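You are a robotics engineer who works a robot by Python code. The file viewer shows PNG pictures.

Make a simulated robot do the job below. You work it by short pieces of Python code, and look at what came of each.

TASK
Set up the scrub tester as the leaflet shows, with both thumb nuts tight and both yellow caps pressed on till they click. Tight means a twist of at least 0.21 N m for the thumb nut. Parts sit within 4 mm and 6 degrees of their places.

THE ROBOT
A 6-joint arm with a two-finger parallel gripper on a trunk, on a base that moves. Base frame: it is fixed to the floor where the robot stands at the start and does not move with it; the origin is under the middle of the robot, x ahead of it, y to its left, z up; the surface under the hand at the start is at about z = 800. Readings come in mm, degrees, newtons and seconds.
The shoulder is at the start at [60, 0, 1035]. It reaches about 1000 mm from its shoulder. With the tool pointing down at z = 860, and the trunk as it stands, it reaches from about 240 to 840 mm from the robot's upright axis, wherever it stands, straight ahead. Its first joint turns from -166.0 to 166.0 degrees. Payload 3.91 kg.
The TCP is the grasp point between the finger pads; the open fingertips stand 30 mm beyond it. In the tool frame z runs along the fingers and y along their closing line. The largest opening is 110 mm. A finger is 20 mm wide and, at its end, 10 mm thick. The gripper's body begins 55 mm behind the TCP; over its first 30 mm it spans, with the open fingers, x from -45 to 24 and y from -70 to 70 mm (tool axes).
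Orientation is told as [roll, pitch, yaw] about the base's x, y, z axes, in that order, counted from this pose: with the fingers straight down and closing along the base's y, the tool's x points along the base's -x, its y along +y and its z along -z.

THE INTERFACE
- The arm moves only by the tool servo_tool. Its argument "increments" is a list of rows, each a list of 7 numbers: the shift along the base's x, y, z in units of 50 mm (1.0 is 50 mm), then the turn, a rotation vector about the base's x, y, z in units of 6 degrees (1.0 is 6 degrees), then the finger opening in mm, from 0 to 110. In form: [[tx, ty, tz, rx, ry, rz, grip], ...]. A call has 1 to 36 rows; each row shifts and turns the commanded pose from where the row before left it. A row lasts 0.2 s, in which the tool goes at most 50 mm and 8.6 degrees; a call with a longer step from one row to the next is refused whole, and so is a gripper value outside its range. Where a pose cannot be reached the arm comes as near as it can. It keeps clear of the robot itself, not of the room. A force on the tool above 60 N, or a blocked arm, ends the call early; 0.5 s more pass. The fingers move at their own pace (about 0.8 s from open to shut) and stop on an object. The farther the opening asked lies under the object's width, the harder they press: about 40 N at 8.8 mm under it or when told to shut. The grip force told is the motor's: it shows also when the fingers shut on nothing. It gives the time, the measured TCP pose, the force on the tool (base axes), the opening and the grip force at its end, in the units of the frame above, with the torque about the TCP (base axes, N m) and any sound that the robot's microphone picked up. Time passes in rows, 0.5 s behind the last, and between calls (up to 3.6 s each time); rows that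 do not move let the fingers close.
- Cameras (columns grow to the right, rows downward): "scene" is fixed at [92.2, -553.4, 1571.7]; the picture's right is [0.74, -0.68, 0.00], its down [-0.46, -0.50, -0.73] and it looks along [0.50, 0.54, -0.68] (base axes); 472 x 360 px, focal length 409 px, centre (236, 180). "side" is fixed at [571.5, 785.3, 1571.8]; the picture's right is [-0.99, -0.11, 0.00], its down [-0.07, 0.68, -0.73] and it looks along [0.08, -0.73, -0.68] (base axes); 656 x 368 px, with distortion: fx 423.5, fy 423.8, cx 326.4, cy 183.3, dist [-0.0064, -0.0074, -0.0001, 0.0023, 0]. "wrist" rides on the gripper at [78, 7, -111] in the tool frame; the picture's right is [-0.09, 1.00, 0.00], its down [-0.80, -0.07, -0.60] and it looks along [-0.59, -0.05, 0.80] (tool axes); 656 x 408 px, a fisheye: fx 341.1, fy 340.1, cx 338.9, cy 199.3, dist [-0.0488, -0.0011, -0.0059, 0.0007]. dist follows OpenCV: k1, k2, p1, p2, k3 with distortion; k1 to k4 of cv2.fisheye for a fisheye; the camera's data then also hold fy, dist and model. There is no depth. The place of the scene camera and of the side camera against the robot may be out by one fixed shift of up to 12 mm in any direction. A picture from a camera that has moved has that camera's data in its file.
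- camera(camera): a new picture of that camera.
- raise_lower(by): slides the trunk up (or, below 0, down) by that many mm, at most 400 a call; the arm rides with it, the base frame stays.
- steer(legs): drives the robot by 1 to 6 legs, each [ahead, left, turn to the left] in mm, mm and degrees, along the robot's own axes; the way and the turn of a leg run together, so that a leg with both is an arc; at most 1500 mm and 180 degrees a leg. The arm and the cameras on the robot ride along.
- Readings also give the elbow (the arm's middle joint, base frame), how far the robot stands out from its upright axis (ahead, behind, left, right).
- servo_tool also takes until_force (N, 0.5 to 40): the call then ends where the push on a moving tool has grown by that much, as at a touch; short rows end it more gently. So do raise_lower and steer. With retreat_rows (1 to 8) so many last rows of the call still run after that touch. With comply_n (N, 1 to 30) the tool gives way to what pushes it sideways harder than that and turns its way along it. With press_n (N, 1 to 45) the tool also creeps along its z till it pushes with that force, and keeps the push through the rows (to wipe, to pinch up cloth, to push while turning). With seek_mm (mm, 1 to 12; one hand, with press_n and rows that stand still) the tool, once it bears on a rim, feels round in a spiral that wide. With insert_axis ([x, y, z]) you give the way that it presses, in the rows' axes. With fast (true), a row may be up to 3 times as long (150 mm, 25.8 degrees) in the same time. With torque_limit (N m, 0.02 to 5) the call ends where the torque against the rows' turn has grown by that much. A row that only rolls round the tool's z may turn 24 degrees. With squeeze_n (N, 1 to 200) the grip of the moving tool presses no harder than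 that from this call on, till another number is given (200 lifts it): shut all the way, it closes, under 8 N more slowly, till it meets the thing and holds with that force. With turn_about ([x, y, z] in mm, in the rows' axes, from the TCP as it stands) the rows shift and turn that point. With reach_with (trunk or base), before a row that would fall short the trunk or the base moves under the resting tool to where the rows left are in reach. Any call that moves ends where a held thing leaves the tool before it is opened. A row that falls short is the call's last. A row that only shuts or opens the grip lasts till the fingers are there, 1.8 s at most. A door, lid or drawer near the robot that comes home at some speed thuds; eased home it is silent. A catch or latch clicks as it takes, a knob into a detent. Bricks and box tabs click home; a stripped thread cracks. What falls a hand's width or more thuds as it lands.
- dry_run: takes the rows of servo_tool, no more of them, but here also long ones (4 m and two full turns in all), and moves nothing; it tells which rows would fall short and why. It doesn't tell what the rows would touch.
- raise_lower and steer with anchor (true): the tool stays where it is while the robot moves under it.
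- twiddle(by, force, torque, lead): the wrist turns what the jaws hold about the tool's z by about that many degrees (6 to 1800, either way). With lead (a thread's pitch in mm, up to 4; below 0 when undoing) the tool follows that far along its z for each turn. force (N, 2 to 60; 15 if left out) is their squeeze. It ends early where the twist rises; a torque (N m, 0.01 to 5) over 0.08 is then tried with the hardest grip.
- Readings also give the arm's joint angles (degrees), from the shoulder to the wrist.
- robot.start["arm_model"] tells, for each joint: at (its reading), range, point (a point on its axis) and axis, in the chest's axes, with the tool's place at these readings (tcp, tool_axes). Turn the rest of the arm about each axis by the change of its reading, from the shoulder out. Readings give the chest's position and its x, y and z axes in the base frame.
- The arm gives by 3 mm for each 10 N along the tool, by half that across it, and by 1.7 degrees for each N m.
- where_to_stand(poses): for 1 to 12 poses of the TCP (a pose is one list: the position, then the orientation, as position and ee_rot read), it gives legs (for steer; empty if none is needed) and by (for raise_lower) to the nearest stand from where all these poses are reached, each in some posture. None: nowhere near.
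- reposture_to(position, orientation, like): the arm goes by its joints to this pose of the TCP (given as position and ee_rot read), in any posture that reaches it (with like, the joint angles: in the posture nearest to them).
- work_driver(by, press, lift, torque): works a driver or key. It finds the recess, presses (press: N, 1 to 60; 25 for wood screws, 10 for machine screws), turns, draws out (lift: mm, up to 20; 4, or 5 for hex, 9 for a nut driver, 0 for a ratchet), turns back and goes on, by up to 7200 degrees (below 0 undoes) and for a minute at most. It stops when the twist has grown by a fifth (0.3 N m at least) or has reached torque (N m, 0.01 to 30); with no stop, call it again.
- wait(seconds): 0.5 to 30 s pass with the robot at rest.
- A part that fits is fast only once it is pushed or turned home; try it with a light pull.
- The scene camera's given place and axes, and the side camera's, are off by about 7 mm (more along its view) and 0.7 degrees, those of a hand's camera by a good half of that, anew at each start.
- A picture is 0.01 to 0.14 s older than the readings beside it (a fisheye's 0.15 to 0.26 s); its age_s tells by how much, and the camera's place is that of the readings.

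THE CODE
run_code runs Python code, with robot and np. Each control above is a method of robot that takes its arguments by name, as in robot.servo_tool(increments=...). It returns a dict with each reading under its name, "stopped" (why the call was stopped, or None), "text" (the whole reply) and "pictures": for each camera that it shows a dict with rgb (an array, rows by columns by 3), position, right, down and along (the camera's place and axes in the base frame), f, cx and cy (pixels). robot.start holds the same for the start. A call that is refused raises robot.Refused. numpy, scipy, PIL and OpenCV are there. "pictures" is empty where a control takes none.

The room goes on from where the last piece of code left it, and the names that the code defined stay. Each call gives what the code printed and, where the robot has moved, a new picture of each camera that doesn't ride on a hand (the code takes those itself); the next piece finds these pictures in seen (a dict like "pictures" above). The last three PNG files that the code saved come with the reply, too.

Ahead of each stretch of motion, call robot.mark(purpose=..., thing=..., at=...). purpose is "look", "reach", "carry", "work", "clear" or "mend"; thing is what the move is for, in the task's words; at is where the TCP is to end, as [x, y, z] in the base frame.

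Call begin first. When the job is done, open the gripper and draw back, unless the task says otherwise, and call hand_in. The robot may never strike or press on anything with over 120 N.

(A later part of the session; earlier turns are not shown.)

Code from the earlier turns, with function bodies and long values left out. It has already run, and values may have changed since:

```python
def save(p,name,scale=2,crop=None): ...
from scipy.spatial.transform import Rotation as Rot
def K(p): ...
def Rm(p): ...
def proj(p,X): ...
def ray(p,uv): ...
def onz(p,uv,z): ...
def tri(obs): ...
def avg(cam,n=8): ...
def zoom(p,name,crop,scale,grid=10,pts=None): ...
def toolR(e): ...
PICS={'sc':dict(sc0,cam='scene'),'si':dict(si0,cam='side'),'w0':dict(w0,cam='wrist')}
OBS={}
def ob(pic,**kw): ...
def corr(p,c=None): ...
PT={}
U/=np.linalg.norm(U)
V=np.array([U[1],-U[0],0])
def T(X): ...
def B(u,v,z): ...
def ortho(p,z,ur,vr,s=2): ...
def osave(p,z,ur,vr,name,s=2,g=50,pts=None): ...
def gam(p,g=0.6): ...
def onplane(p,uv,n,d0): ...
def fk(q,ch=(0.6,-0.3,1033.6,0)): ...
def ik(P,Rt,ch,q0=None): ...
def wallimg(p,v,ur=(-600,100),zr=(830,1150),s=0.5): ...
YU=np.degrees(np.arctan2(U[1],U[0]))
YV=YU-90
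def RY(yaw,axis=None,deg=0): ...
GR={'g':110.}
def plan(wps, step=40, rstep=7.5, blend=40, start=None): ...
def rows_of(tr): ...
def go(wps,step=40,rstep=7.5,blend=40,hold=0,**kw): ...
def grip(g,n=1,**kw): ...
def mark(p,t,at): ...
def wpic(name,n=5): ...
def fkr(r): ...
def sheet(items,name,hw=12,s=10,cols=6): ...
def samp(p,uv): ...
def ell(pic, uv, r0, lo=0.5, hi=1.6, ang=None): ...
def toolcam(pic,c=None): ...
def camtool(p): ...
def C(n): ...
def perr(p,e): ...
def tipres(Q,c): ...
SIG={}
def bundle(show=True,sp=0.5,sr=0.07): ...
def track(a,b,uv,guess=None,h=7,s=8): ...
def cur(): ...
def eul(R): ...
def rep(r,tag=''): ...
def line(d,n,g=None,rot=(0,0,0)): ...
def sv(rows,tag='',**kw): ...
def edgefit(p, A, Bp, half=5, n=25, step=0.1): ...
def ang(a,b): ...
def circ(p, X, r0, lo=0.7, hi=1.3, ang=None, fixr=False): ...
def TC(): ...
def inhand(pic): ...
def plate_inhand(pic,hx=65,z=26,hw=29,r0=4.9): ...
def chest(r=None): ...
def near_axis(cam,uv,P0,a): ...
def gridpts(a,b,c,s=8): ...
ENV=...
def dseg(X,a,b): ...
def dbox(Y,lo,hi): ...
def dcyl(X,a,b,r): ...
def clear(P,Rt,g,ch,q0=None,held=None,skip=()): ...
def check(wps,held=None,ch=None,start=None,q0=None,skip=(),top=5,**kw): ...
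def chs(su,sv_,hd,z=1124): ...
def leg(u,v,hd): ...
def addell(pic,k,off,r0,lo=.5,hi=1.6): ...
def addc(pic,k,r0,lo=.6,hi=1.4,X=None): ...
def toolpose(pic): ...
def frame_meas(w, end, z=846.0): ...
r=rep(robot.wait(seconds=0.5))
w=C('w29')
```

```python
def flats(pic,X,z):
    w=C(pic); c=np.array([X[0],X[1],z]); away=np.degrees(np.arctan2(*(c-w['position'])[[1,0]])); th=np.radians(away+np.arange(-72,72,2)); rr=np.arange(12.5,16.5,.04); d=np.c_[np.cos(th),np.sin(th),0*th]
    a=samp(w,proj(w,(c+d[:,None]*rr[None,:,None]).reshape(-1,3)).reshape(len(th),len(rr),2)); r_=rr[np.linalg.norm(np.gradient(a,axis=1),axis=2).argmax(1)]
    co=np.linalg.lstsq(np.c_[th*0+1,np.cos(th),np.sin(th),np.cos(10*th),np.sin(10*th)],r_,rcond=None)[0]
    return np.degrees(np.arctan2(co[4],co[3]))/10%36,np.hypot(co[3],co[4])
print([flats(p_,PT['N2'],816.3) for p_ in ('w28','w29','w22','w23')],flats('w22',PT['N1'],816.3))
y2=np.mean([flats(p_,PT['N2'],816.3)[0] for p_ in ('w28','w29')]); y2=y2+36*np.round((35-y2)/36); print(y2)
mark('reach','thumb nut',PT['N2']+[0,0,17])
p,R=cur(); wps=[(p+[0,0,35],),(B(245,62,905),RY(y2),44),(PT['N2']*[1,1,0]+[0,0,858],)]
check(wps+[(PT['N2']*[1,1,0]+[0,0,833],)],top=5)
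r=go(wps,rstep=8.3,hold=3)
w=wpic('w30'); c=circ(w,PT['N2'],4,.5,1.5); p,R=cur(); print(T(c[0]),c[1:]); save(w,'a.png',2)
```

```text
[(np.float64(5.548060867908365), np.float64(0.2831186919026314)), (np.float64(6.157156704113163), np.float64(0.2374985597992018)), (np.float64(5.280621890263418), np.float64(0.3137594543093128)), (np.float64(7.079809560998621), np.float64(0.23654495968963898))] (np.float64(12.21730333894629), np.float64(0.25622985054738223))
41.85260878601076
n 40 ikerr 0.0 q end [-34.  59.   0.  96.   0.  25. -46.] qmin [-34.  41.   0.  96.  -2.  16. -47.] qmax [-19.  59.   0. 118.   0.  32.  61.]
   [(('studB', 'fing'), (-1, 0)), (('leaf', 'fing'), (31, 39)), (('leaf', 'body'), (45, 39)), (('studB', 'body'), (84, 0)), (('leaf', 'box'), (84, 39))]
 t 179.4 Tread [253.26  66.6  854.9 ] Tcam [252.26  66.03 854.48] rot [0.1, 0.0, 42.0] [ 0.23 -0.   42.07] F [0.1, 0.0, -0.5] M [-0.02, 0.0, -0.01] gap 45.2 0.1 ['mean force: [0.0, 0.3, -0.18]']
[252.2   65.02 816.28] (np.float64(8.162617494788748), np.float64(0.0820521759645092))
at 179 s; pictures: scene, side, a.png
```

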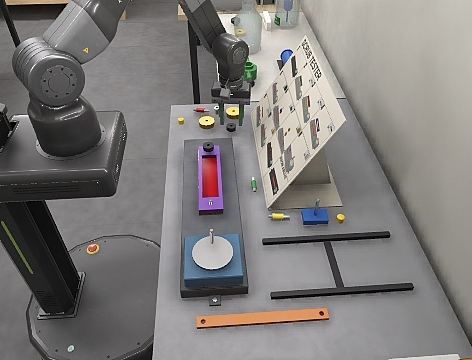

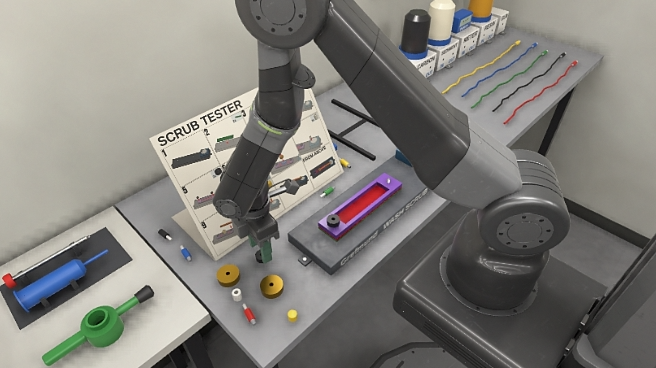

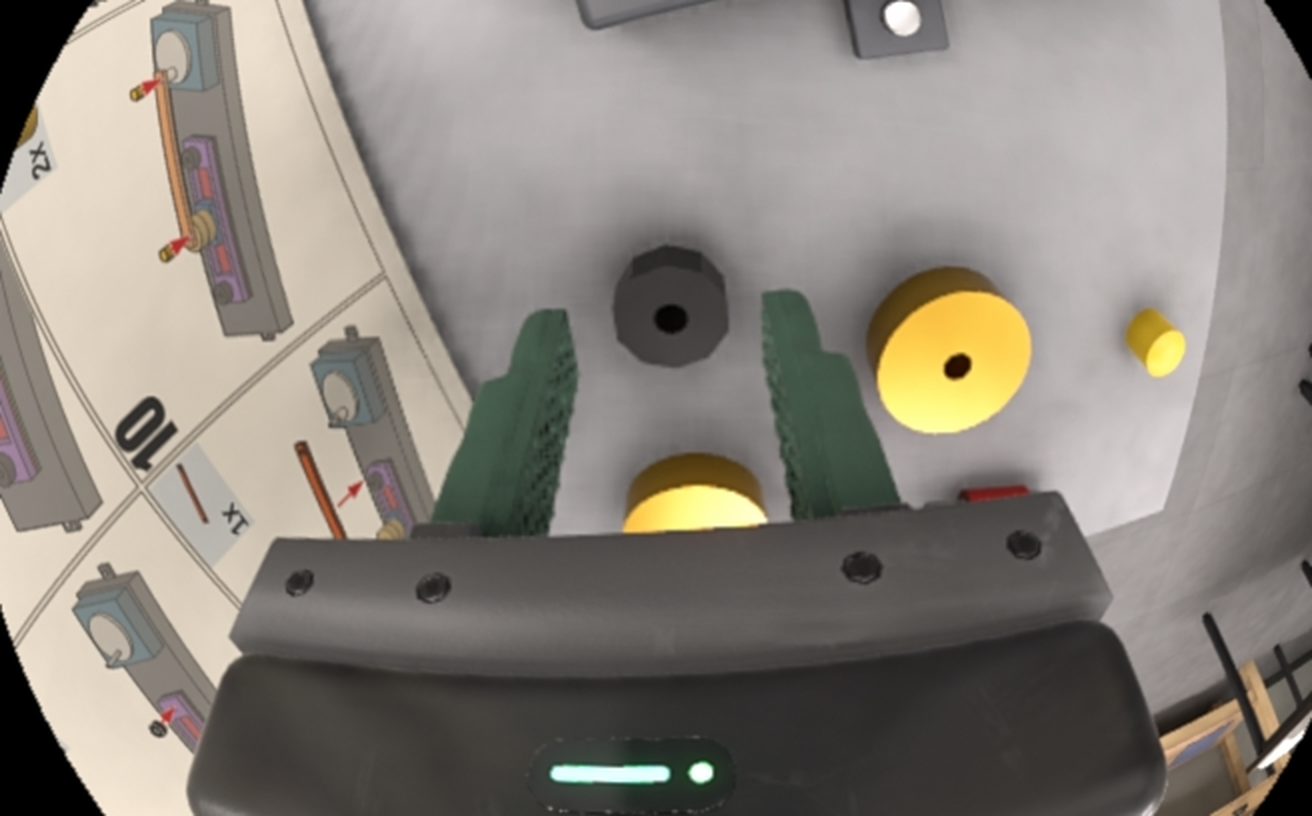

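```python
addc('w30','N2',4);addc('w30','W1',4.3);addc('w30','capB',9,.8,1.2)
gp=c[0].copy(); gp[2]=833.3
r=go([(gp,None,40)],step=14,hold=1)
r=grip(18)
assert r['finger_gap']>23
p,R=cur(); zn=p[2]-816.3
mark('carry','thumb nut',PT['SA']+[0,0,33])
wps=[(p+[0,0,75],),(B(80,20,935),),(PT['SA']+24*U+[0,0,50],RY(YU))]
check(wps,((-15,-15,16),(15,15,34)),top=3)
r=go(wps,hold=3)
w=wpic('w31'); save(w,'a.png',2); cs=circ(w,PT['SA'],3.2,.6,1.4); print(T(cs[0]),cs[1:])
nh=circ(inhand('w31'),[0,0,zn],4,.5,1.5); print(nh)
fA=frame_meas(w,'A',848.7); print(T(cs[0])[:2]-fA)
osave(w,858.2,(-135,-65),(-45,35),'b.png',12,10,[T(cs[0])[:2]])
```

```text
w30 N2 [252.2   65.02 816.28] 8.16 0.08
w30 W1 [287.17  -9.   814.43] 8.64 0.09
w30 capB [302.33 -89.93 813.3 ] 18.16 0.08
 t 180.5 Tread [253.29  65.67 835.  ] Tcam [253.06  67.04 835.93] rot [0.2, 0.0, 42.0] [ 0.21 -0.04 42.04] F [0.3, -0.9, -0.2] M [0.02, 0.0, 0.03] gap 41.1 0.1 []
grip t 181.0 Tread [253.23  65.6  835.1 ] Tcam [253.    66.97 836.02] rot [0.2, 0.1, 42.0] [ 0.28  0.04 42.05] F [-0.6, 0.2, 0.1] M [-0.01, -0.01, -0.03] gap 28.3 40.6 ['mean force: [0.03, 0.04, 0.19]']
n 24 ikerr 0.0 q end [  11.   44.    0.  114.   -0.   22. -101.] qmin [ -34.   41.    0.   96.   -0.   22. -101.] qmax [ 11.  59.   0. 115.   0.  32. -47.]
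   [(('studA', 'held'), (18, 23)), (('studA', 'fing'), (24, 23)), (('leaf', 'fing'), (43, 0))]
 t 185.1 Tread [-79.    -7.42 906.3 ] Tcam [-79.47  -7.11 907.45] rot [-0.1, -0.4, 51.6] [-0.12 -0.39 51.56] F [0.0, -0.5, -0.2] M [0.03, -0.02, 0.01] gap 28.3 39.5 ['mean force: [0.14, 0.02, -0.19]']
[-102.17   -7.12  857.83] (np.float64(7.774880099988307), np.float64(0.15113952350534765))
(array([-0.39, -0.12, 19.72]), np.float64(8.270122448148271), np.float64(0.05723258624445027))
frame mid v -6.64 w 57.25 edge u -121.65 [np.float64(0.13), np.float64(0.04), np.float64(0.05)]
[19.49 -0.48]
at 185 s; pictures: scene, side, a.png, b.png
```

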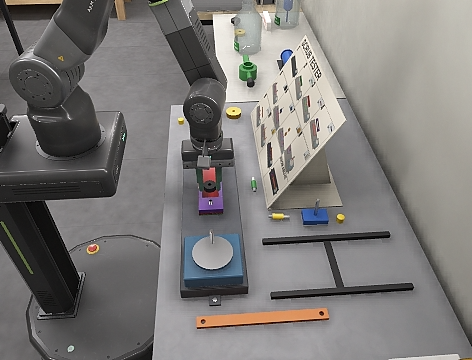

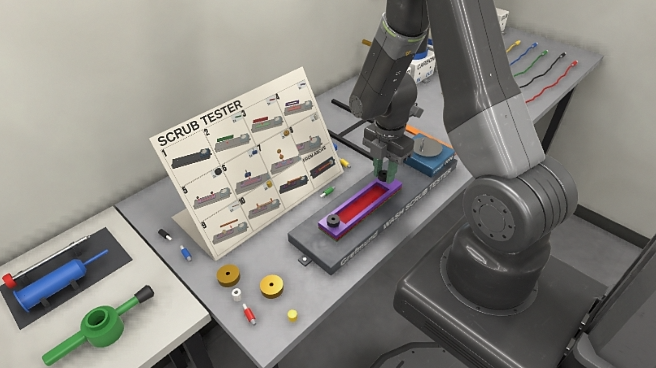

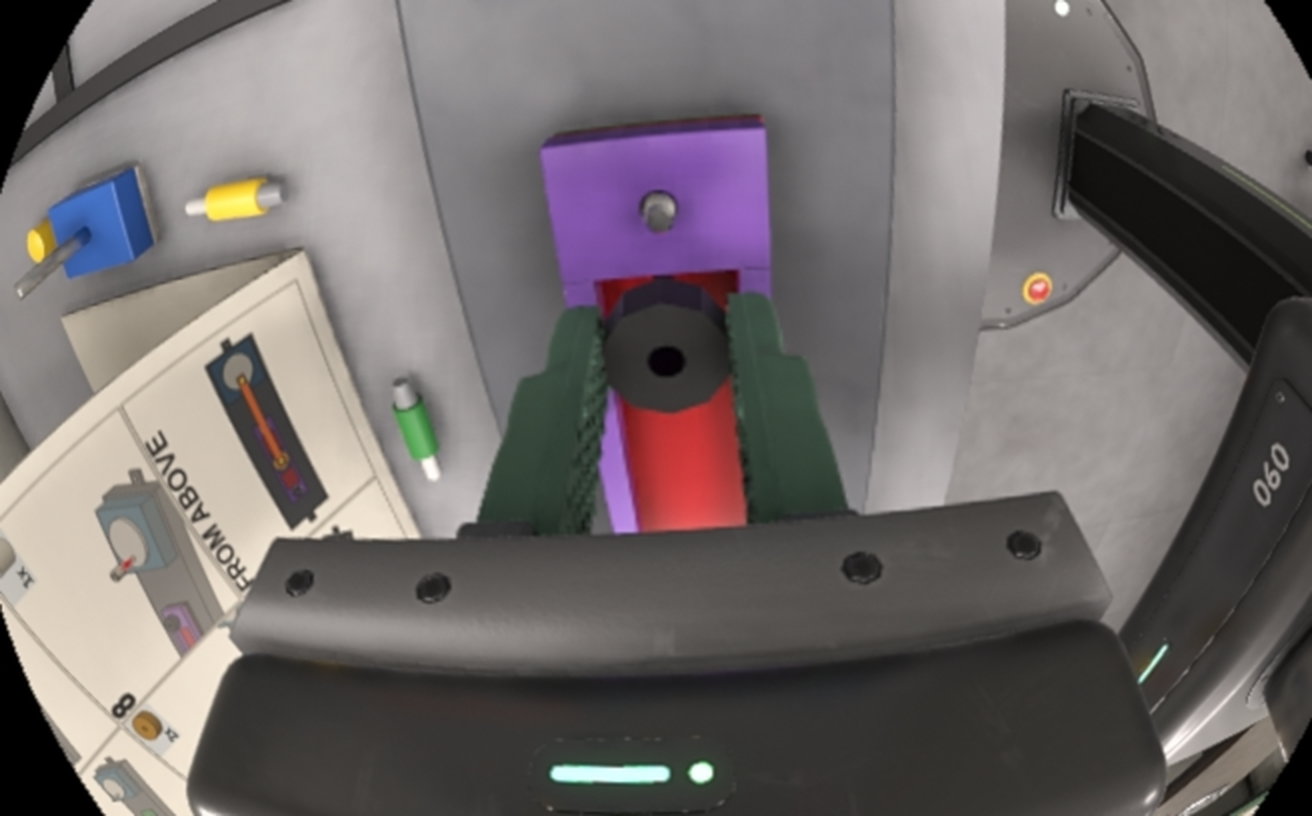

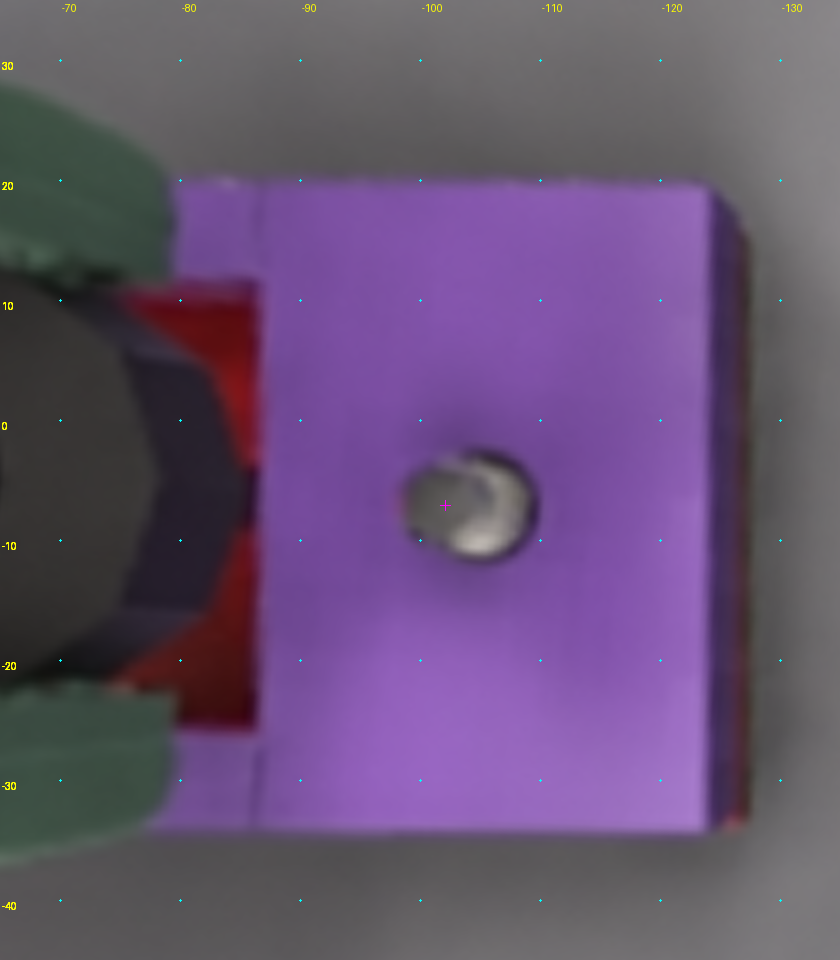

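```python
def frame_fit(w,end,W=57.8):
    s=1 if end=='B' else -1; u0=-1.5+s*100; v0=-6.3; z=848.; m=lambda e:T((e[0]+e[1])/2)
    for i in range(2):
        e1=edgefit(w,B(u0-17,v0+29,z),B(u0+3,v0+29,z),3); e2=edgefit(w,B(u0-17,v0-29,z),B(u0+3,v0-29,z),3)
        if i==0: z=w['position'][2]-(w['position'][2]-z)*W/(m(e1)[1]-m(e2)[1]); z=(z+848.3)/2
    e3=edgefit(w,B(u0-20,v0-16,z),B(u0-20,v0+16,z),2.2)
    out=np.array([m(e3)[0],(m(e1)[1]+m(e2)[1])/2,z]); print('frame',out,[round(e[2],2) for e in (e1,e2,e3)]); return out
f=frame_fit(w,'A'); nut=np.array([-.3,-.1,36]); Rt=RY(YU)
tg=B(*(f+[19.8,-.3,14]))-Rt@nut
r=go([(tg+[0,0,4],Rt),(tg,)],step=12,hold=3)
w=wpic('w32'); f=frame_fit(w,'A'); p,R=cur(); e=f+[19.8,-.3,10]-T(p+R@nut); print('err',e)
if np.linalg.norm(e[:2])>1.2:
    r=sv(line(e[0]*U+e[1]*V,1)+line([0,0,0],2))
    w=wpic('w32'); f=frame_fit(w,'A'); p,R=cur(); e=f+[19.8,-.3,10]-T(p+R@nut); print('err',e)
if np.linalg.norm(e[:2])<1.2:
    r=sv(line(.8*(e[0]*U+e[1]*V)+[0,0,-.5],1)+line([0,0,-12],12),until_force=5)
    r=rep(robot.wait(seconds=0.5))
    w=wpic('w33'); f=frame_fit(w,'A'); p,R=cur(); e=f+[19.8,-.3,10]-T(p+R@nut); print('err',e)
    print(circ(inhand('w33'),[0,0,zn],4,.5,1.5))
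save(w,'a.png',2)
```

```text
frame [-121.4    -6.59  847.66] [np.float64(0.12), np.float64(0.03), np.float64(0.07)]
 t 186.5 Tread [-99.45  -6.65 897.1 ] Tcam [-100.15   -5.51  898.39] rot [-0.1, 0.1, 51.6] [-0.12  0.09 51.57] F [-0.3, -0.3, 0.3] M [0.02, 0.03, 0.0] gap 28.3 39.9 ['mean force: [-0.28, -0.08, -0.11]']
frame [-121.32   -5.48  848.78] [np.float64(0.17), np.float64(0.09), np.float64(0.16)]
err [-1.61 -0.44 -3.61]
 t 187.2 Tread [-102.53   -8.29  896.1 ] Tcam [-102.2    -7.42  898.16] rot [0.0, 0.0, 51.6] [-0.07 -0.03 51.61] F [-0.9, 0.5, -0.5] M [-0.02, -0.01, -0.01] gap 28.3 39.3 ['mean force: [0.04, -0.13, -0.03]']
frame [-120.88   -6.93  848.78] [np.float64(0.24), np.float64(0.02), np.float64(0.16)]
err [ 0.8   0.04 -3.38]
 t 189.7 Tread [-100.82   -6.46  890.3 ] Tcam [-101.78   -6.41  891.73] rot [-0.1, 0.0, 51.6] [-0.16  0.07 51.67] F [2.1, 1.2, -1.3] M [-0.01, -0.03, -0.01] gap 27.9 39.5 ["stopped in row 10: the force on the tool changed by as much as was asked; the commanded pose now lies on the row's line, as far along as the tool got"]
 t 190.2 Tread [-100.82   -6.46  890.3 ] Tcam [-101.71   -6.34  891.73] rot [-0.1, 0.0, 51.6] [-0.15  0.06 51.67] F [1.4, 1.0, -1.6] M [0.03, -0.02, -0.03] gap 27.9 40.1 ['mean force: [1.46, 0.75, -0.72]']
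frame [-121.52   -5.64  848.4 ] [np.float64(0.17), np.float64(0.38), np.float64(0.18)]
err [-0.27  0.2   2.67]
(array([-0.42, -0.1 , 19.72]), np.float64(8.273246081396929), np.float64(0.05883932106757772))
at 190 s; pictures: scene, side, a.png
```

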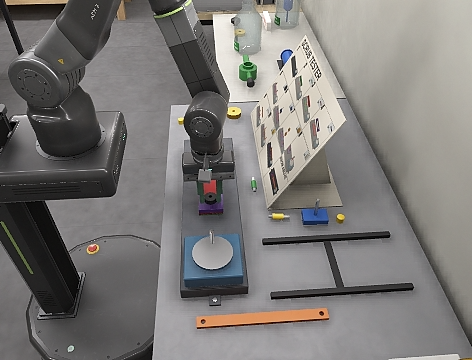

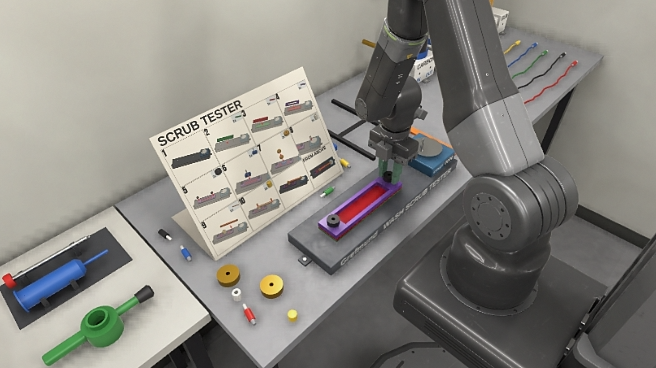

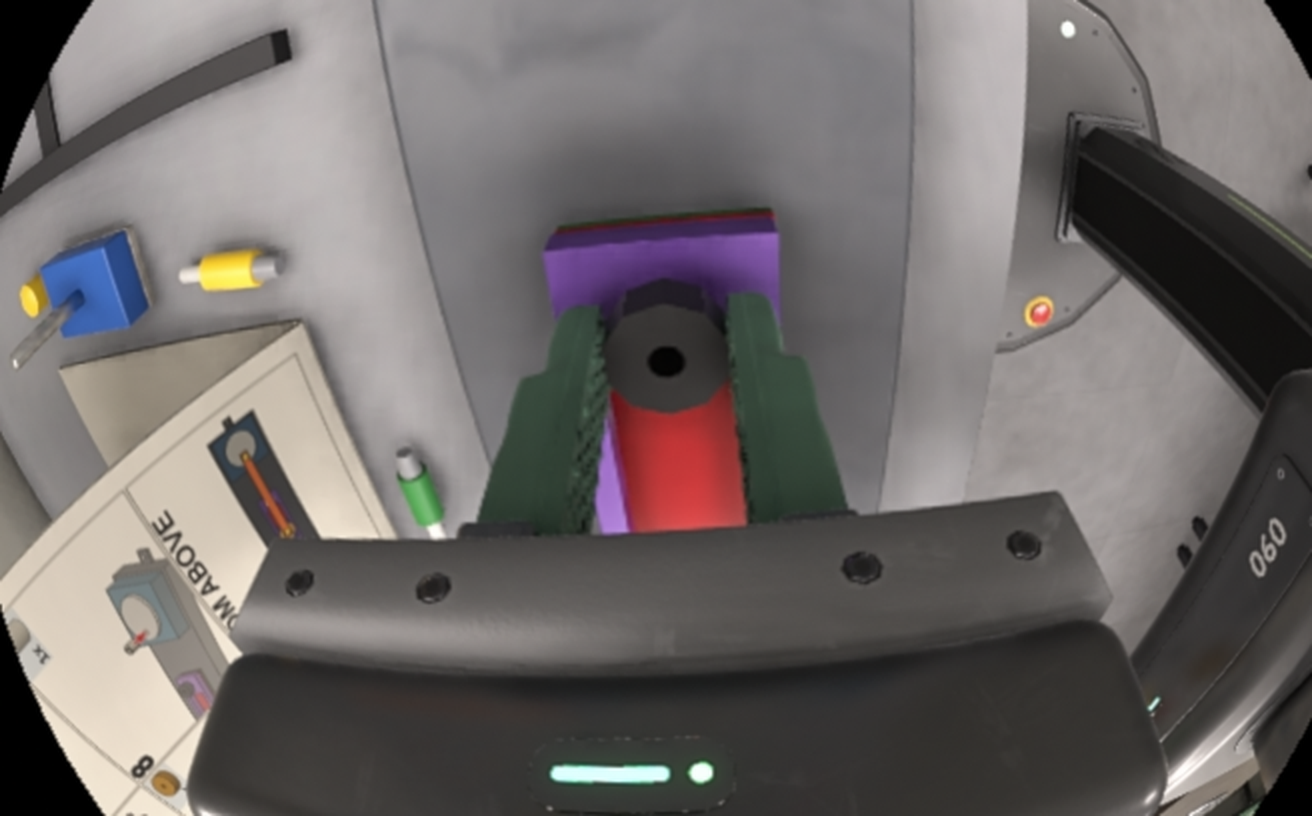

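```python
mark('work','thumb nut',PT['SA']+[0,0,28])
r=sv(line(0.2*U,1)+line([0,0,0],6,rot=(0,0,-120)),press_n=4,torque_limit=0.2)
assert not r['stopped']
r=rep(robot.twiddle(by=1800,force=15,torque=0.3,lead=1.25)); print(r['joint angles']); GR['g']=r['finger_gap']
r=rep(robot.wait(seconds=0.5))
w=wpic('w34'); print(circ(inhand('w34'),[0,0,zn],4,.4,1.7)); save(w,'a.png',2)
for z in (864,866,868): c=circ(w,B(-101,-6.6,z),4,.5,1.5); print(z,T(c[0]),c[1])
osave(gam(w,.7),848.5,(-150,-20),(-60,50),'b.png',8,10,[T(PT['SA'])[:2]])
```

```text
t 192.1 Tread [-101.2    -6.29  889.8 ] Tcam [-100.65   -7.58  892.07] rot [0.0, -0.1, -68.2] [  0.02  -0.05 -68.2 ] F [2.5, -0.3, 2.3] M [0.04, 0.0, 0.04] gap 27.9 39.9 []
 t 257.2 Tread [-100.52   -7.2   886.4 ] Tcam [-100.02   -6.45  887.86] rot [-0.4, 0.6, -91.0] [ -0.29   0.65 -91.07] F [0.0, 0.0, -0.9] M [0.01, 0.01, -0.02] gap 44.3 0.0 ['mean force: [-0.55, -0.53, -0.86]', 'fingers rolled: 1338.0', 'strokes: 10', 'stopped: the twist at the wrist rose to the torque asked for']
[14.7, 48.0, 0.0, 111.7, 0.1, 21.0, 37.9]
 t 257.7 Tread [-100.6    -7.14  886.4 ] Tcam [-100.11   -6.39  887.86] rot [-0.3, 0.6, -91.2] [ -0.29   0.65 -91.08] F [-0.1, -0.4, 0.2] M [-0.01, 0.02, -0.01] gap 44.3 0.1 ['mean force: [-0.24, -0.41, -0.09]']
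(array([ 0.1 , -0.13, 19.72]), np.float64(8.155043426937397), np.float64(0.07816949196374878))
864 [-102.25   -5.47  864.  ] 8.389685198084484
866 [-101.15   -6.1   866.  ] 8.269497611009262
868 [-100.07   -6.73  868.  ] 8.14134275987644
at 258 s; pictures: scene, side, a.png, b.png
```

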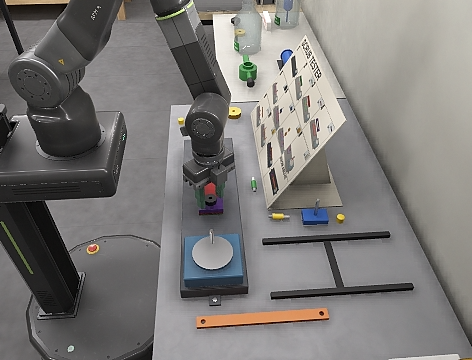

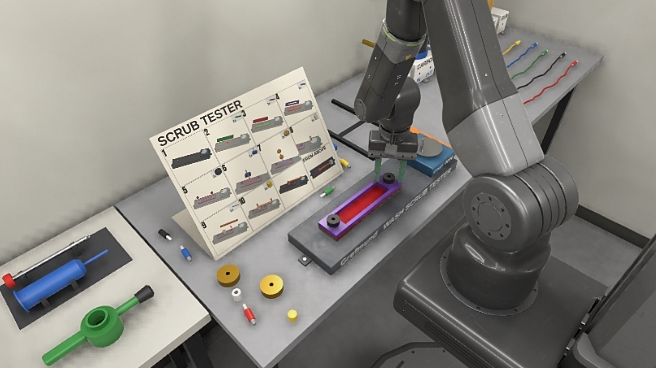

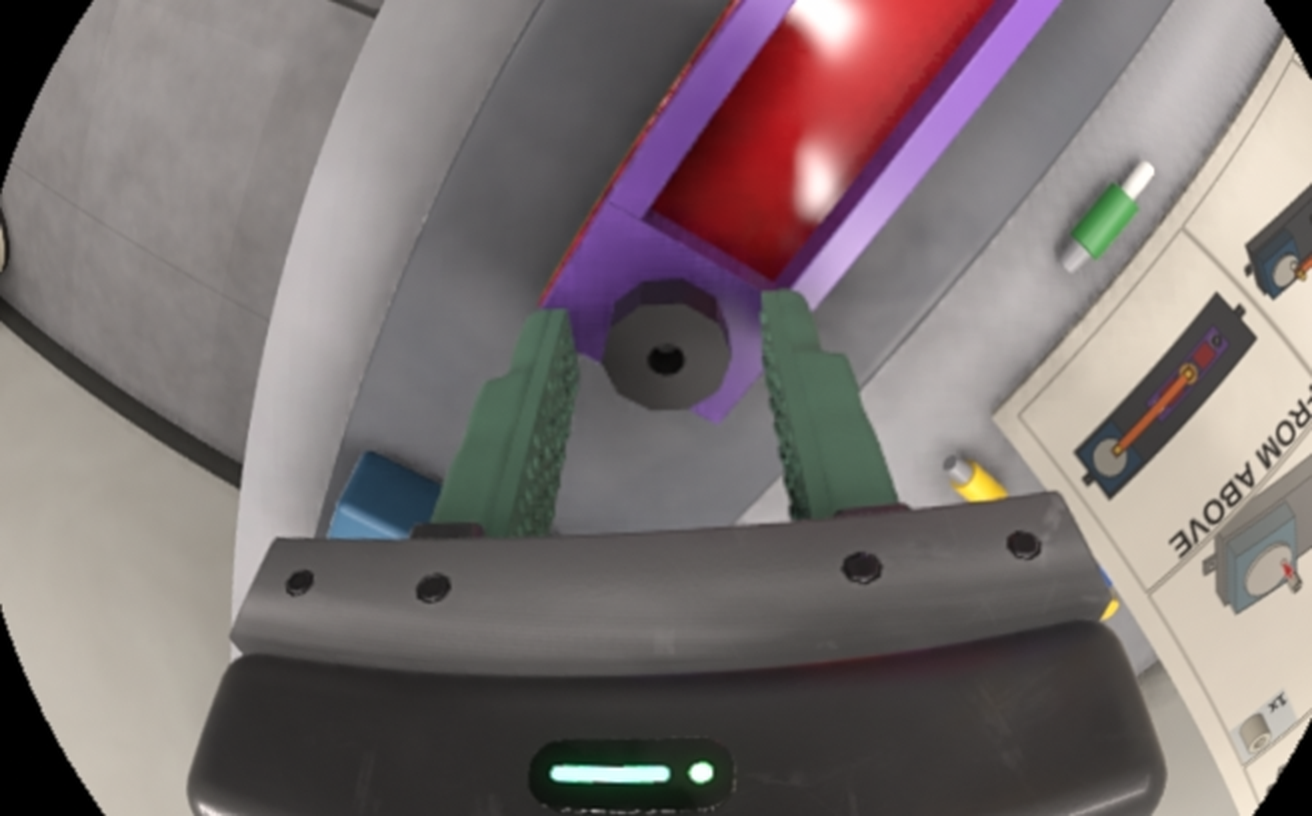

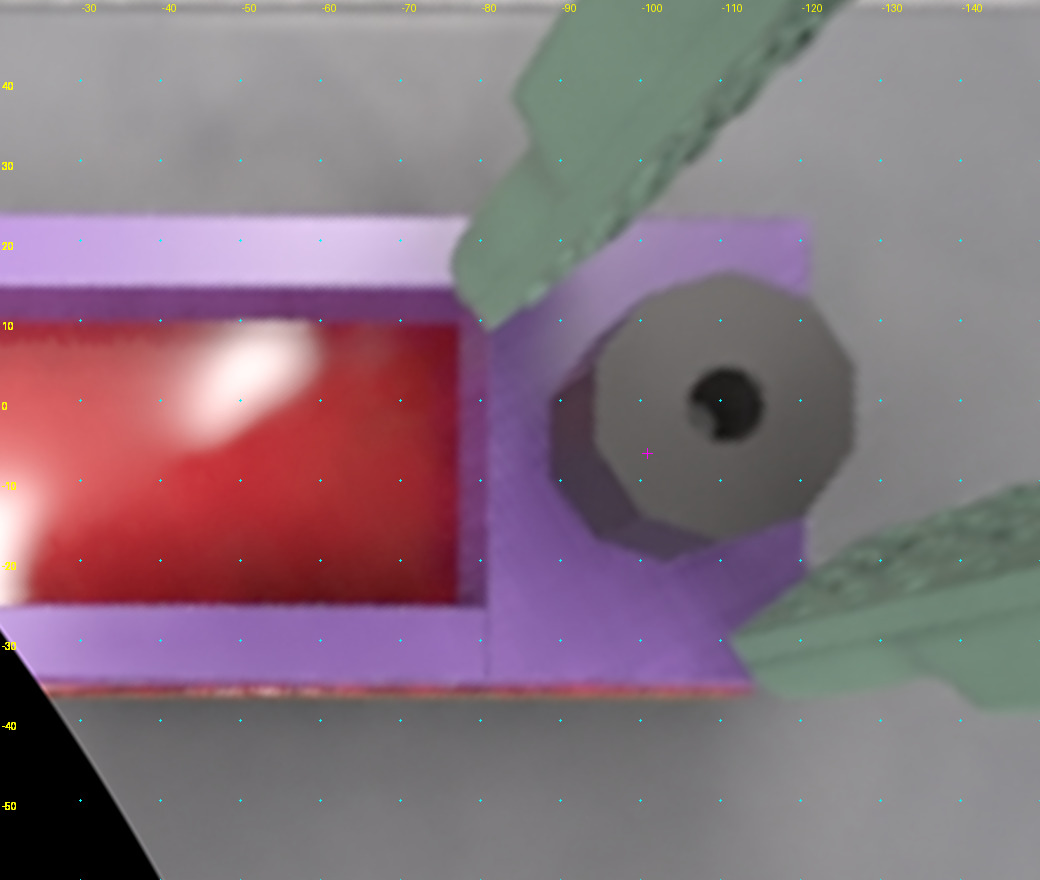

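```python
ch=chest(); sk=('crank','motor','studA','studB','sledpin','wall')
def tcp_for(X,Rt,zt): return np.array(X)-Rt[:,2]*zt
for name,X,g in [('sled',B(-131,243,813),76),('cap',B(-137.6,305,808),30)]:
  for yaw in (YU,YU-180):
    for tilt in (0,15,20,25,30,35):
        Rt=RY(yaw,-V,tilt); P=tcp_for(X,Rt,24)
        s=''
        for c_ in (ch,chs(-200,-340,YV,1122),chs(-200,-340,YV,1000)):
            q,e,o=clear(P,Rt,g,c_,[15,60,0,80,0,40,-100 if yaw>0 else 80],skip=sk); k=min(o,key=o.get); s+=f" | e{e:.0f} {k[1]} {o[k]:.0f} {q.round().astype(int)}"
        print(name,round(yaw),tilt,round(float(-Rt[:,2]@U),2),s)
for pic in ('w5','w2b','w3c'):
    osave(C(pic),820,(-175,-85),(195,335),pic+'.png',6,10)
```

```text
sled 52 0 0.0  | e0 fore -25 [  11   69    0   65    0   47 -101] | e0 box -5 [-13  67   0  70   0  43 -77] | e0 box -5 [-13  54   0  71   0  54 -77]
sled 52 15 0.26  | e0 wrist -39 [  6  69   0  71 -23  41 -79] | e0 wrist -39 [-18  69   0  71 -20  47 -57] | e0 wrist -39 [-18  56   0  72 -17  58 -62]
sled 52 20 0.34  | e0 wrist -40 [  5  69   0  73 -32  40 -70] | e0 wrist -40 [-20  70   0  71 -25  50 -52] | e0 wrist -40 [-20  57   0  72 -22  60 -58]
sled 52 25 0.42  | e0 wrist -39 [  4  70   0  75 -40  41 -62] | e0 wrist -39 [-21  71   0  70 -30  53 -48] | e0 wrist -39 [-21  59   0  71 -26  62 -54]
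sled 52 30 0.5  | e0 wrist -39 [  3  71   0  76 -47  43 -55] | e0 wrist -39 [-23  72   0  69 -34  56 -44] | e0 wrist -39 [-23  60   0  71 -30  65 -50]
sled 52 35 0.57  | e0 wrist -38 [  1  72   0  76 -54  45 -48] | e0 wrist -38 [-24  74   0  68 -37  60 -41] | e0 wrist -38 [-24  61   0  70 -34  68 -47]
sled -128 0 0.0  | e0 fore -25 [11 69  0 65  0 47 79] | e0 j5 -4 [-13  67   0  70   0  43 103] | e0 j5 -4 [-13  54   0  71   0  54 103]
sled -128 15 0.26  | e0 wrist -39 [  6  69   0  71 -23  41 101] | e0 wrist -39 [-18  69   0  71 -20  47 123] | e0 wrist -39 [-18  56   0  72 -17  58 118]
sled -128 20 0.34  | e0 wrist -40 [  5  69   0  73 -32  40 110] | e0 wrist -40 [-20  70   0  71 -25  50 128] | e0 wrist -40 [-20  57   0  72 -22  60 122]
sled -128 25 0.42  | e0 wrist -39 [  4  70   0  75 -40  41 118] | e0 wrist -39 [-21  71   0  70 -30  53 132] | e0 wrist -39 [-21  59   0  71 -26  62 126]
sled -128 30 0.5  | e0 wrist -39 [  3  71   0  76 -47  43 125] | e0 wrist -39 [-23  72   0  69 -34  56 136] | e0 wrist -39 [-23  60   0  71 -30  65 130]
sled -128 35 0.57  | e0 wrist -38 [  1  72   0  76 -54  45 132] | e0 wrist -38 [-24  74   0  68 -37  60 139] | e0 wrist -38 [-24  61   0  70 -34  68 133]
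cap 52 0 0.0  | e0 fore -37 [  11   75    0   49    0   56 -101] | e0 fore -37 [-11  72   0  56   0  51 -79] | e0 fore -36 [-11  61   0  57   0  62 -79]
cap 52 15 0.26  | e0 fore -36 [  6  75   0  56 -20  50 -83] | e0 fore -37 [-16  74   0  56 -18  55 -63] | e0 fore -36 [-16  63   0  58 -16  64 -66]
cap 52 20 0.34  | e0 fore -39 [  5  75   0  58 -27  49 -77] | e0 fore -36 [-18  75   0  56 -23  57 -59] | e0 fore -38 [-18  64   0  58 -21  66 -63]
cap 52 25 0.42  | e0 fore -38 [  4  76   0  59 -34  49 -70] | e0 fore -37 [-19  77   0  55 -28  60 -55] | e0 j5 -37 [-19  65   0  57 -25  68 -59]
cap 52 30 0.5  | e0 fore -36 [  2  76   0  60 -41  50 -64] | e0 fore -38 [-20  78   0  54 -32  63 -51] | e0 j5 -37 [-20  67   0  57 -30  71 -56]
cap 52 35 0.57  | e0 fore -39 [  1  77   0  61 -47  52 -58] | e0 j5 -37 [-21  80   0  53 -36  66 -49] | e0 fore -37 [-21  68   0  56 -34  74 -54]
cap -128 0 0.0  | e0 fore -37 [11 75  0 49  0 56 79] | e0 fore -37 [-11  72   0  56   0  51 101] | e0 fore -36 [-11  61   0  57   0  62 101]
cap -128 15 0.26  | e0 fore -36 [  6  75   0  56 -20  50  97] | e0 fore -37 [-16  74   0  56 -18  55 117] | e0 fore -36 [-16  63   0  58 -16  64 114]
cap -128 20 0.34  | e0 fore -39 [  5  75   0  58 -27  49 103] | e0 fore -36 [-18  75   0  56 -23  57 121] | e0 fore -38 [-18  64   0  58 -21  66 117]
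cap -128 25 0.42  | e0 fore -38 [  4  76   0  59 -34  49 110] | e0 fore -37 [-19  77   0  55 -28  60 125] | e0 j5 -37 [-19  65   0  57 -25  68 121]
cap -128 30 0.5  | e0 fore -36 [  2  76   0  60 -41  50 116] | e0 fore -38 [-20  78   0  54 -32  63 129] | e0 j5 -37 [-20  67   0  57 -30  71 124]
cap -128 35 0.57  | e0 fore -39 [  1  77   0  61 -47  52 122] | e0 j5 -37 [-21  80   0  53 -36  66 131] | e0 fore -37 [-21  68   0  56 -34  74 126]
at 258 s; pictures: w5.png, w2b.png, w3c.png
```

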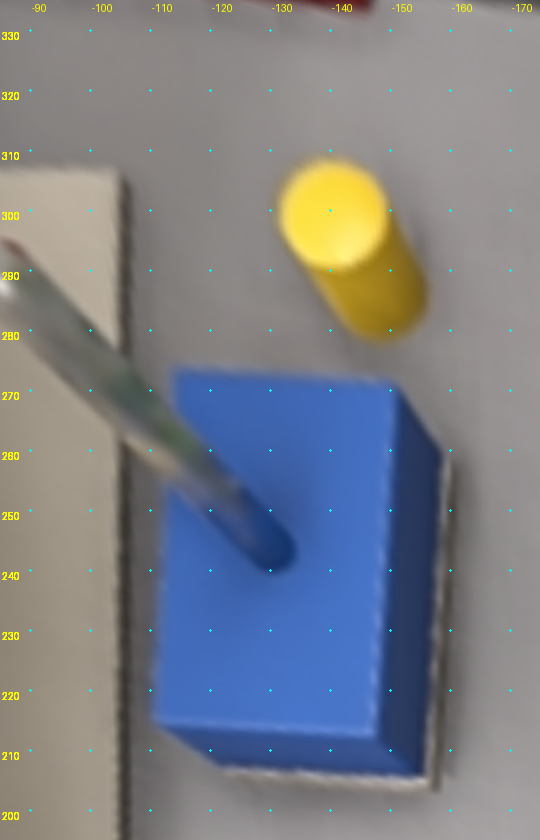

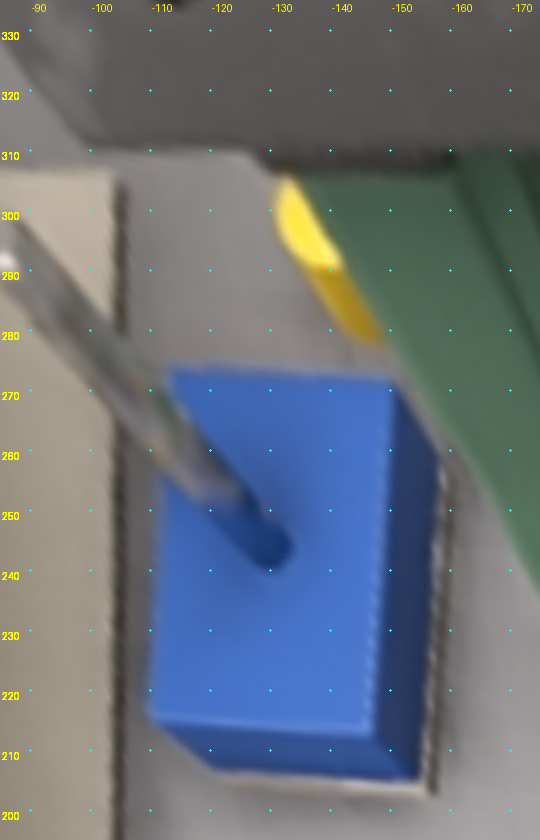

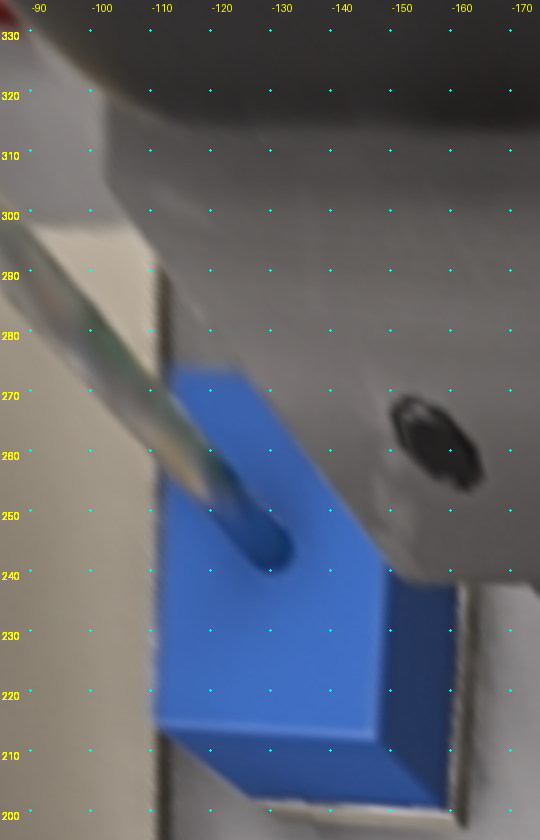

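```python
for name,X,g in [('sled',B(-130.5,243,813),72),('cap',B(-137.6,305,808),30)]:
  for yaw in (YU,YU-180):
    for tilt in (15,20,25,30,35):
        Rt=RY(yaw,V,tilt); P=tcp_for(X,Rt,24)
        s=''
        for c_ in (ch,chs(-200,-340,YV,1122),chs(-380,-340,YV,1122)):
            q,e,o=clear(P,Rt,g,c_,[15,60,0,80,0,40,-100 if yaw>0 else 80],skip=sk); k=min(o,key=o.get); s+=f" | e{e:.0f} {k[1]} {o[k]:.0f} {q.round().astype(int)}"
        print(name,round(yaw),tilt,round(float(-Rt[:,2]@U),2),s)
# placing, leaning toward the robot or the leaflet
for yaw in (YV,YV+180):
  for tilt in (20,25,-20):
    Rt=RY(yaw,-U,tilt); P=tcp_for(B(-1,-6,850),Rt,24)
    q,e,o=clear(P,Rt,72,ch,[0,50,0,115,0,0,0 if yaw<0 else -170],skip=sk); k=min(o,key=o.get); print(round(yaw),tilt,round(float(-Rt[:,2]@V),2),e,k,o[k],q.round())
```

```text
sled 52 15 -0.26  | e0 j5 -5 [  17   71    0   57   17   58 -117] | e0 j5 -5 [ -7  67   0  68  21  46 -98] | e0 j5 12 [-24  69   0  62  20  45 -80]
sled 52 20 -0.34  | e0 j5 13 [  19   72    0   55   22   62 -121] | e0 j5 11 [  -5   67    0   67   27   48 -104] | e0 j5 13 [-22  69   0  62  27  45 -87]
sled 52 25 -0.42  | e0 j5 35 [  21   74    0   52   26   66 -123] | e0 j5 30 [  -3   68    0   66   33   50 -110] | e0 j5 30 [-20  69   0  62  34  46 -94]
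sled 52 30 -0.5  | e0 box 52 [  22   75    0   49   29   71 -126] | e0 j5 51 [  -1   69    0   65   39   53 -115] | e0 j5 48 [ -18   70    0   61   41   47 -100]
sled 52 35 -0.57  | e0 fing 53 [  24   77    0   46   33   75 -128] | e0 fing 53 [   1   70    0   63   43   57 -119] | e0 fing 53 [ -16   71    0   61   47   49 -107]
sled -128 15 -0.26  | e0 cam -12 [17 71  0 57 17 58 63] | e0 cam -12 [-7 67  0 68 21 46 82] | e0 cam -12 [-24  69   0  62  20  45 100]
sled -128 20 -0.34  | e0 cam -8 [19 72  0 55 22 62 59] | e0 cam -8 [-5 67  0 67 27 48 76] | e0 cam -8 [-22  69   0  62  27  45  93]
sled -128 25 -0.42  | e0 cam 0 [21 73  0 52 26 66 57] | e0 cam 0 [-3 68  0 66 33 50 70] | e0 cam 0 [-20  69   0  62  34  45  86]
sled -128 30 -0.5  | e0 cam 11 [22 75  0 49 29 71 54] | e0 cam 11 [-1 69  0 65 39 53 65] | e0 cam 11 [-18  70   0  61  41  47  80]
sled -128 35 -0.57  | e0 cam 24 [24 77  0 46 33 75 52] | e0 cam 24 [ 1 70  0 63 43 57 61] | e0 cam 24 [-16  71   0  61  47  49  73]
cap 52 15 -0.26  | e0 fore -3 [  16   78    0   42   16   66 -113] | e0 j5 3 [ -6  72   0  54  19  54 -95] | e0 j5 6 [-21  75   0  48  18  53 -79]
cap 52 20 -0.34  | e0 fore 15 [  18   79    0   39   20   70 -116] | e0 j5 23 [  -4   73    0   53   25   55 -100] | e0 j5 22 [-19  75   0  48  24  53 -85]
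cap 52 25 -0.42  | e0 fore 32 [  19   81    0   36   24   74 -118] | e0 j5 44 [  -2   74    0   52   30   57 -105] | e0 j5 41 [-18  75   0  48  30  53 -90]
cap 52 30 -0.5  | e0 fore 48 [  21   82    0   32   28   79 -120] | e0 j5 66 [   0   75    0   51   35   60 -109] | e0 j5 60 [-16  76   0  48  37  54 -96]
cap 52 35 -0.57  | e0 fore 63 [  22   84    0   29   32   83 -121] | e0 j5 88 [   2   76    0   49   40   63 -113] | e0 j5 81 [ -14   76    0   48   43   55 -101]
cap -128 15 -0.26  | e0 fore -3 [16 78  0 42 16 66 67] | e0 j5 2 [-6 72  0 54 19 54 85] | e0 j5 6 [-21  75   0  48  18  53 101]
cap -128 20 -0.34  | e0 fore 15 [18 79  0 39 20 70 64] | e0 j5 23 [-4 73  0 53 25 55 80] | e0 j5 22 [-19  75   0  48  24  53  95]
cap -128 25 -0.42  | e0 fore 32 [19 81  0 36 24 74 62] | e0 cam 42 [-2 74  0 52 30 57 75] | e0 j5 41 [-18  75   0  48  30  53  90]
cap -128 30 -0.5  | e0 fore 48 [21 82  0 32 28 79 60] | e0 cam 53 [ 0 75  0 51 35 60 71] | e0 cam 53 [-16  76   0  48  37  54  84]
cap -128 35 -0.57  | e0 cam 62 [22 84  0 29 32 83 59] | e0 cam 62 [ 2 76  0 49 40 63 67] | e0 cam 62 [-14  76   0  48  43  55  79]
-38 20 -0.34 4.441076318252038e-13 ('leaf', 'fing') 136.7988207165401 [ -2.  52.   0. 128.   2. -20.   0.]
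-38 25 -0.42 1.5757834270184516e-13 ('leaf', 'fing') 137.00586373559173 [ -2.  55.   0. 131.   2. -31.   0.]
-38 -20 0.34 3.0061964044522603e-13 ('leaf', 'box') 117.63312742982306 [ -1.  54.   0. 103.   1.  43.   1.]
142 20 -0.34 15.071935605193271 ('leaf', 'fing') 135.1978952173112 [  -0.   52.    0.  129.   -7.  -20. -172.]
142 25 -0.42 21.497594440856282 ('leaf', 'fing') 134.94320113993896 [  -0.   54.    0.  131.   -7.  -29. -172.]
142 -20 0.34 21.531407699316777 ('leaf', 'cam') 65.68228576389019 [  -4.   54.    0.  104.   -3.   42. -172.]
at 258 s; pictures: none, as the robot has not moved
```

```python
def Rz(a): return Rot.from_euler('z',a,degrees=True).as_matrix()
Rs=Rz(-3.5)@RY(YU-180,V,35); Xs=B(-130.5,243,816.5); Ps=tcp_for(Xs,Rs,24)
ENV['nutA']=gridpts((-116,-21,866),(-86,-21,866),(-116,9,866),5); ENV['nutB']=gridpts((83,-21,866),(113,-21,866),(83,9,866),5); ENV.pop('studA');ENV.pop('studB')
p,R=cur(); wps=[(p+[0,0,45],),(B(-190,130,965),Rz(-3.5)@RY(YU-170,V,22),66),(Ps-Rs[:,2]*110,Rs,72),(Ps-Rs[:,2]*45,)]
q=check(wps+[(Ps,)],top=9)
rows=rows_of(plan(wps+[(Ps,)])); print(robot.dry_run(increments=rows)['text'])
Rp=Rz(90)@RY(YU-180,V,35); Pp=tcp_for(B(-1,-6,853.5),Rp,24)
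SLED=((-30,-31,-30),(40,31,50))
w2=[(Ps+[0,0,30]-15*U,),(B(-215,215,930),Rs),(B(-150,70,985),Rz(50)@RY(YU-180,V,35)),(Pp+[0,0,80],Rp),(Pp+[0,0,25],)]
check(w2,SLED,start=(Ps,Rs),q0=q,top=9,skip=('sledpin',))
```

```text
n 27 ikerr 0.0 q end [24. 76.  0. 48. 34. 73. 54.] qmin [15. 42.  0. 45.  0. 21. 35.] qmax [ 29.  76.   0. 112.  34.  82.  56.]
   [(('sledpin', 'fing'), (-9, 26)), (('nutA', 'fing'), (-8, 0)), (('leaf', 'cam'), (24, 26)), (('sledpin', 'body'), (33, 26)), (('leaf', 'fing'), (50, 25)), (('sledpin', 'box'), (60, 26)), (('leaf', 'body'), (63, 26)), (('motor', 'fing'), (64, 11)), (('sledpin', 'cam'), (72, 26))]
every row is in reach
n 37 ikerr 0.0 q end [-1. 56.  0. 94.  1. 65.  1.] qmin [-1. 50.  0. 48.  1. 65.  1.] qmax [30. 76.  0. 94. 34. 89. 55.]
   [(('leaf', 'cam'), (24, 0)), (('leaf', 'held'), (38, 4)), (('nutA', 'held'), (41, 29)), (('nutB', 'fing'), (48, 36)), (('nutA', 'fing'), (49, 36)), (('nutB', 'held'), (53, 36)), (('leaf', 'fing'), (59, 2)), (('motor', 'held'), (59, 18)), (('leaf', 'body'), (63, 0))]
at 258 s; pictures: scene, side
```

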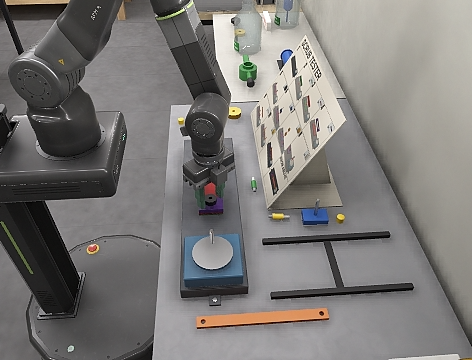

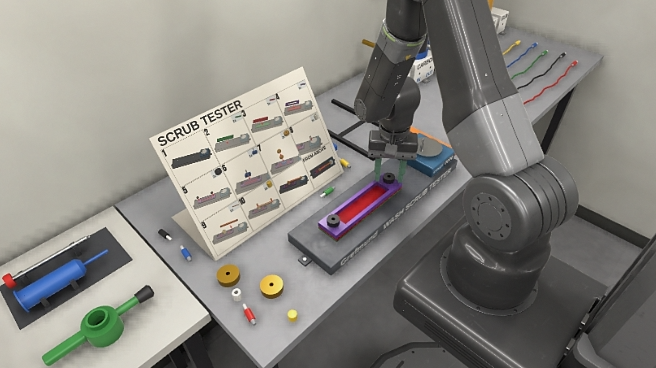

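```python
mark('reach','blue sled',Ps)
r=go(wps,hold=3); print(r['joint angles'])
w=wpic('w35'); save(w,'a.png',2)
def sled_fit(w,c0,yaw,z,half=3):
    a=np.array([np.cos(np.radians(yaw)),np.sin(np.radians(yaw)),0]); b=np.array([-a[1],a[0],0]); c0=np.array([c0[0],c0[1],z])
    E=[edgefit(w,c0+s*18.7*b-24*a,c0+s*18.7*b+24*a,half) for s in (1,-1)]+[edgefit(w,c0+s*30*a-14*b,c0+s*30*a+14*b,half) for s in (1,-1)]
    m=[(e[0]+e[1])/2-c0 for e in E]; c=c0+b*((m[0]+m[1])@b/2)+a*((m[2]+m[3])@a/2)
    print('sled',T(c),'w',round((m[0]-m[1])@b,2),'l',round((m[2]-m[3])@a,2),'yaw',[round(ang(*e[:2]),2) for e in E[:2]],[round(e[2],2) for e in E]); return c,np.mean([ang(*e[:2]) for e in E[:2]])
cs,ys=sled_fit(w,Xs,YV-3.5,820)
osave(w,820,(-175,-85),(195,335),'b.png',6,10)
PICS['sc5']=dict(avg('scene'),cam='scene'); PICS['si5']=dict(avg('side'),cam='side'); zoom(gam(C('si5')),'c.png',(260,0,460,200),5,0)
```

```text
t 261.0 Tread [-169.23  235.48  872.6 ] Tcam [-170.58  237.04  873.91] rot [0.0, 34.8, -131.8] [  -0.04   34.75 -131.93] F [0.2, -0.8, 0.5] M [0.0, -0.02, 0.0] gap 71.3 0.0 ['mean force: [-0.09, -0.03, 0.2]']
[26.1, 72.4, 0.0, 48.2, 32.7, 76.6, 54.6]
sled [-129.02  241.78  820.  ] w 36.2 l 58.29 yaw [np.float64(-41.3), np.float64(-41.95)] [np.float64(0.25), np.float64(0.11), np.float64(0.15), np.float64(0.5)]
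at 261 s; pictures: scene, side, a.png, b.png, c.png
```

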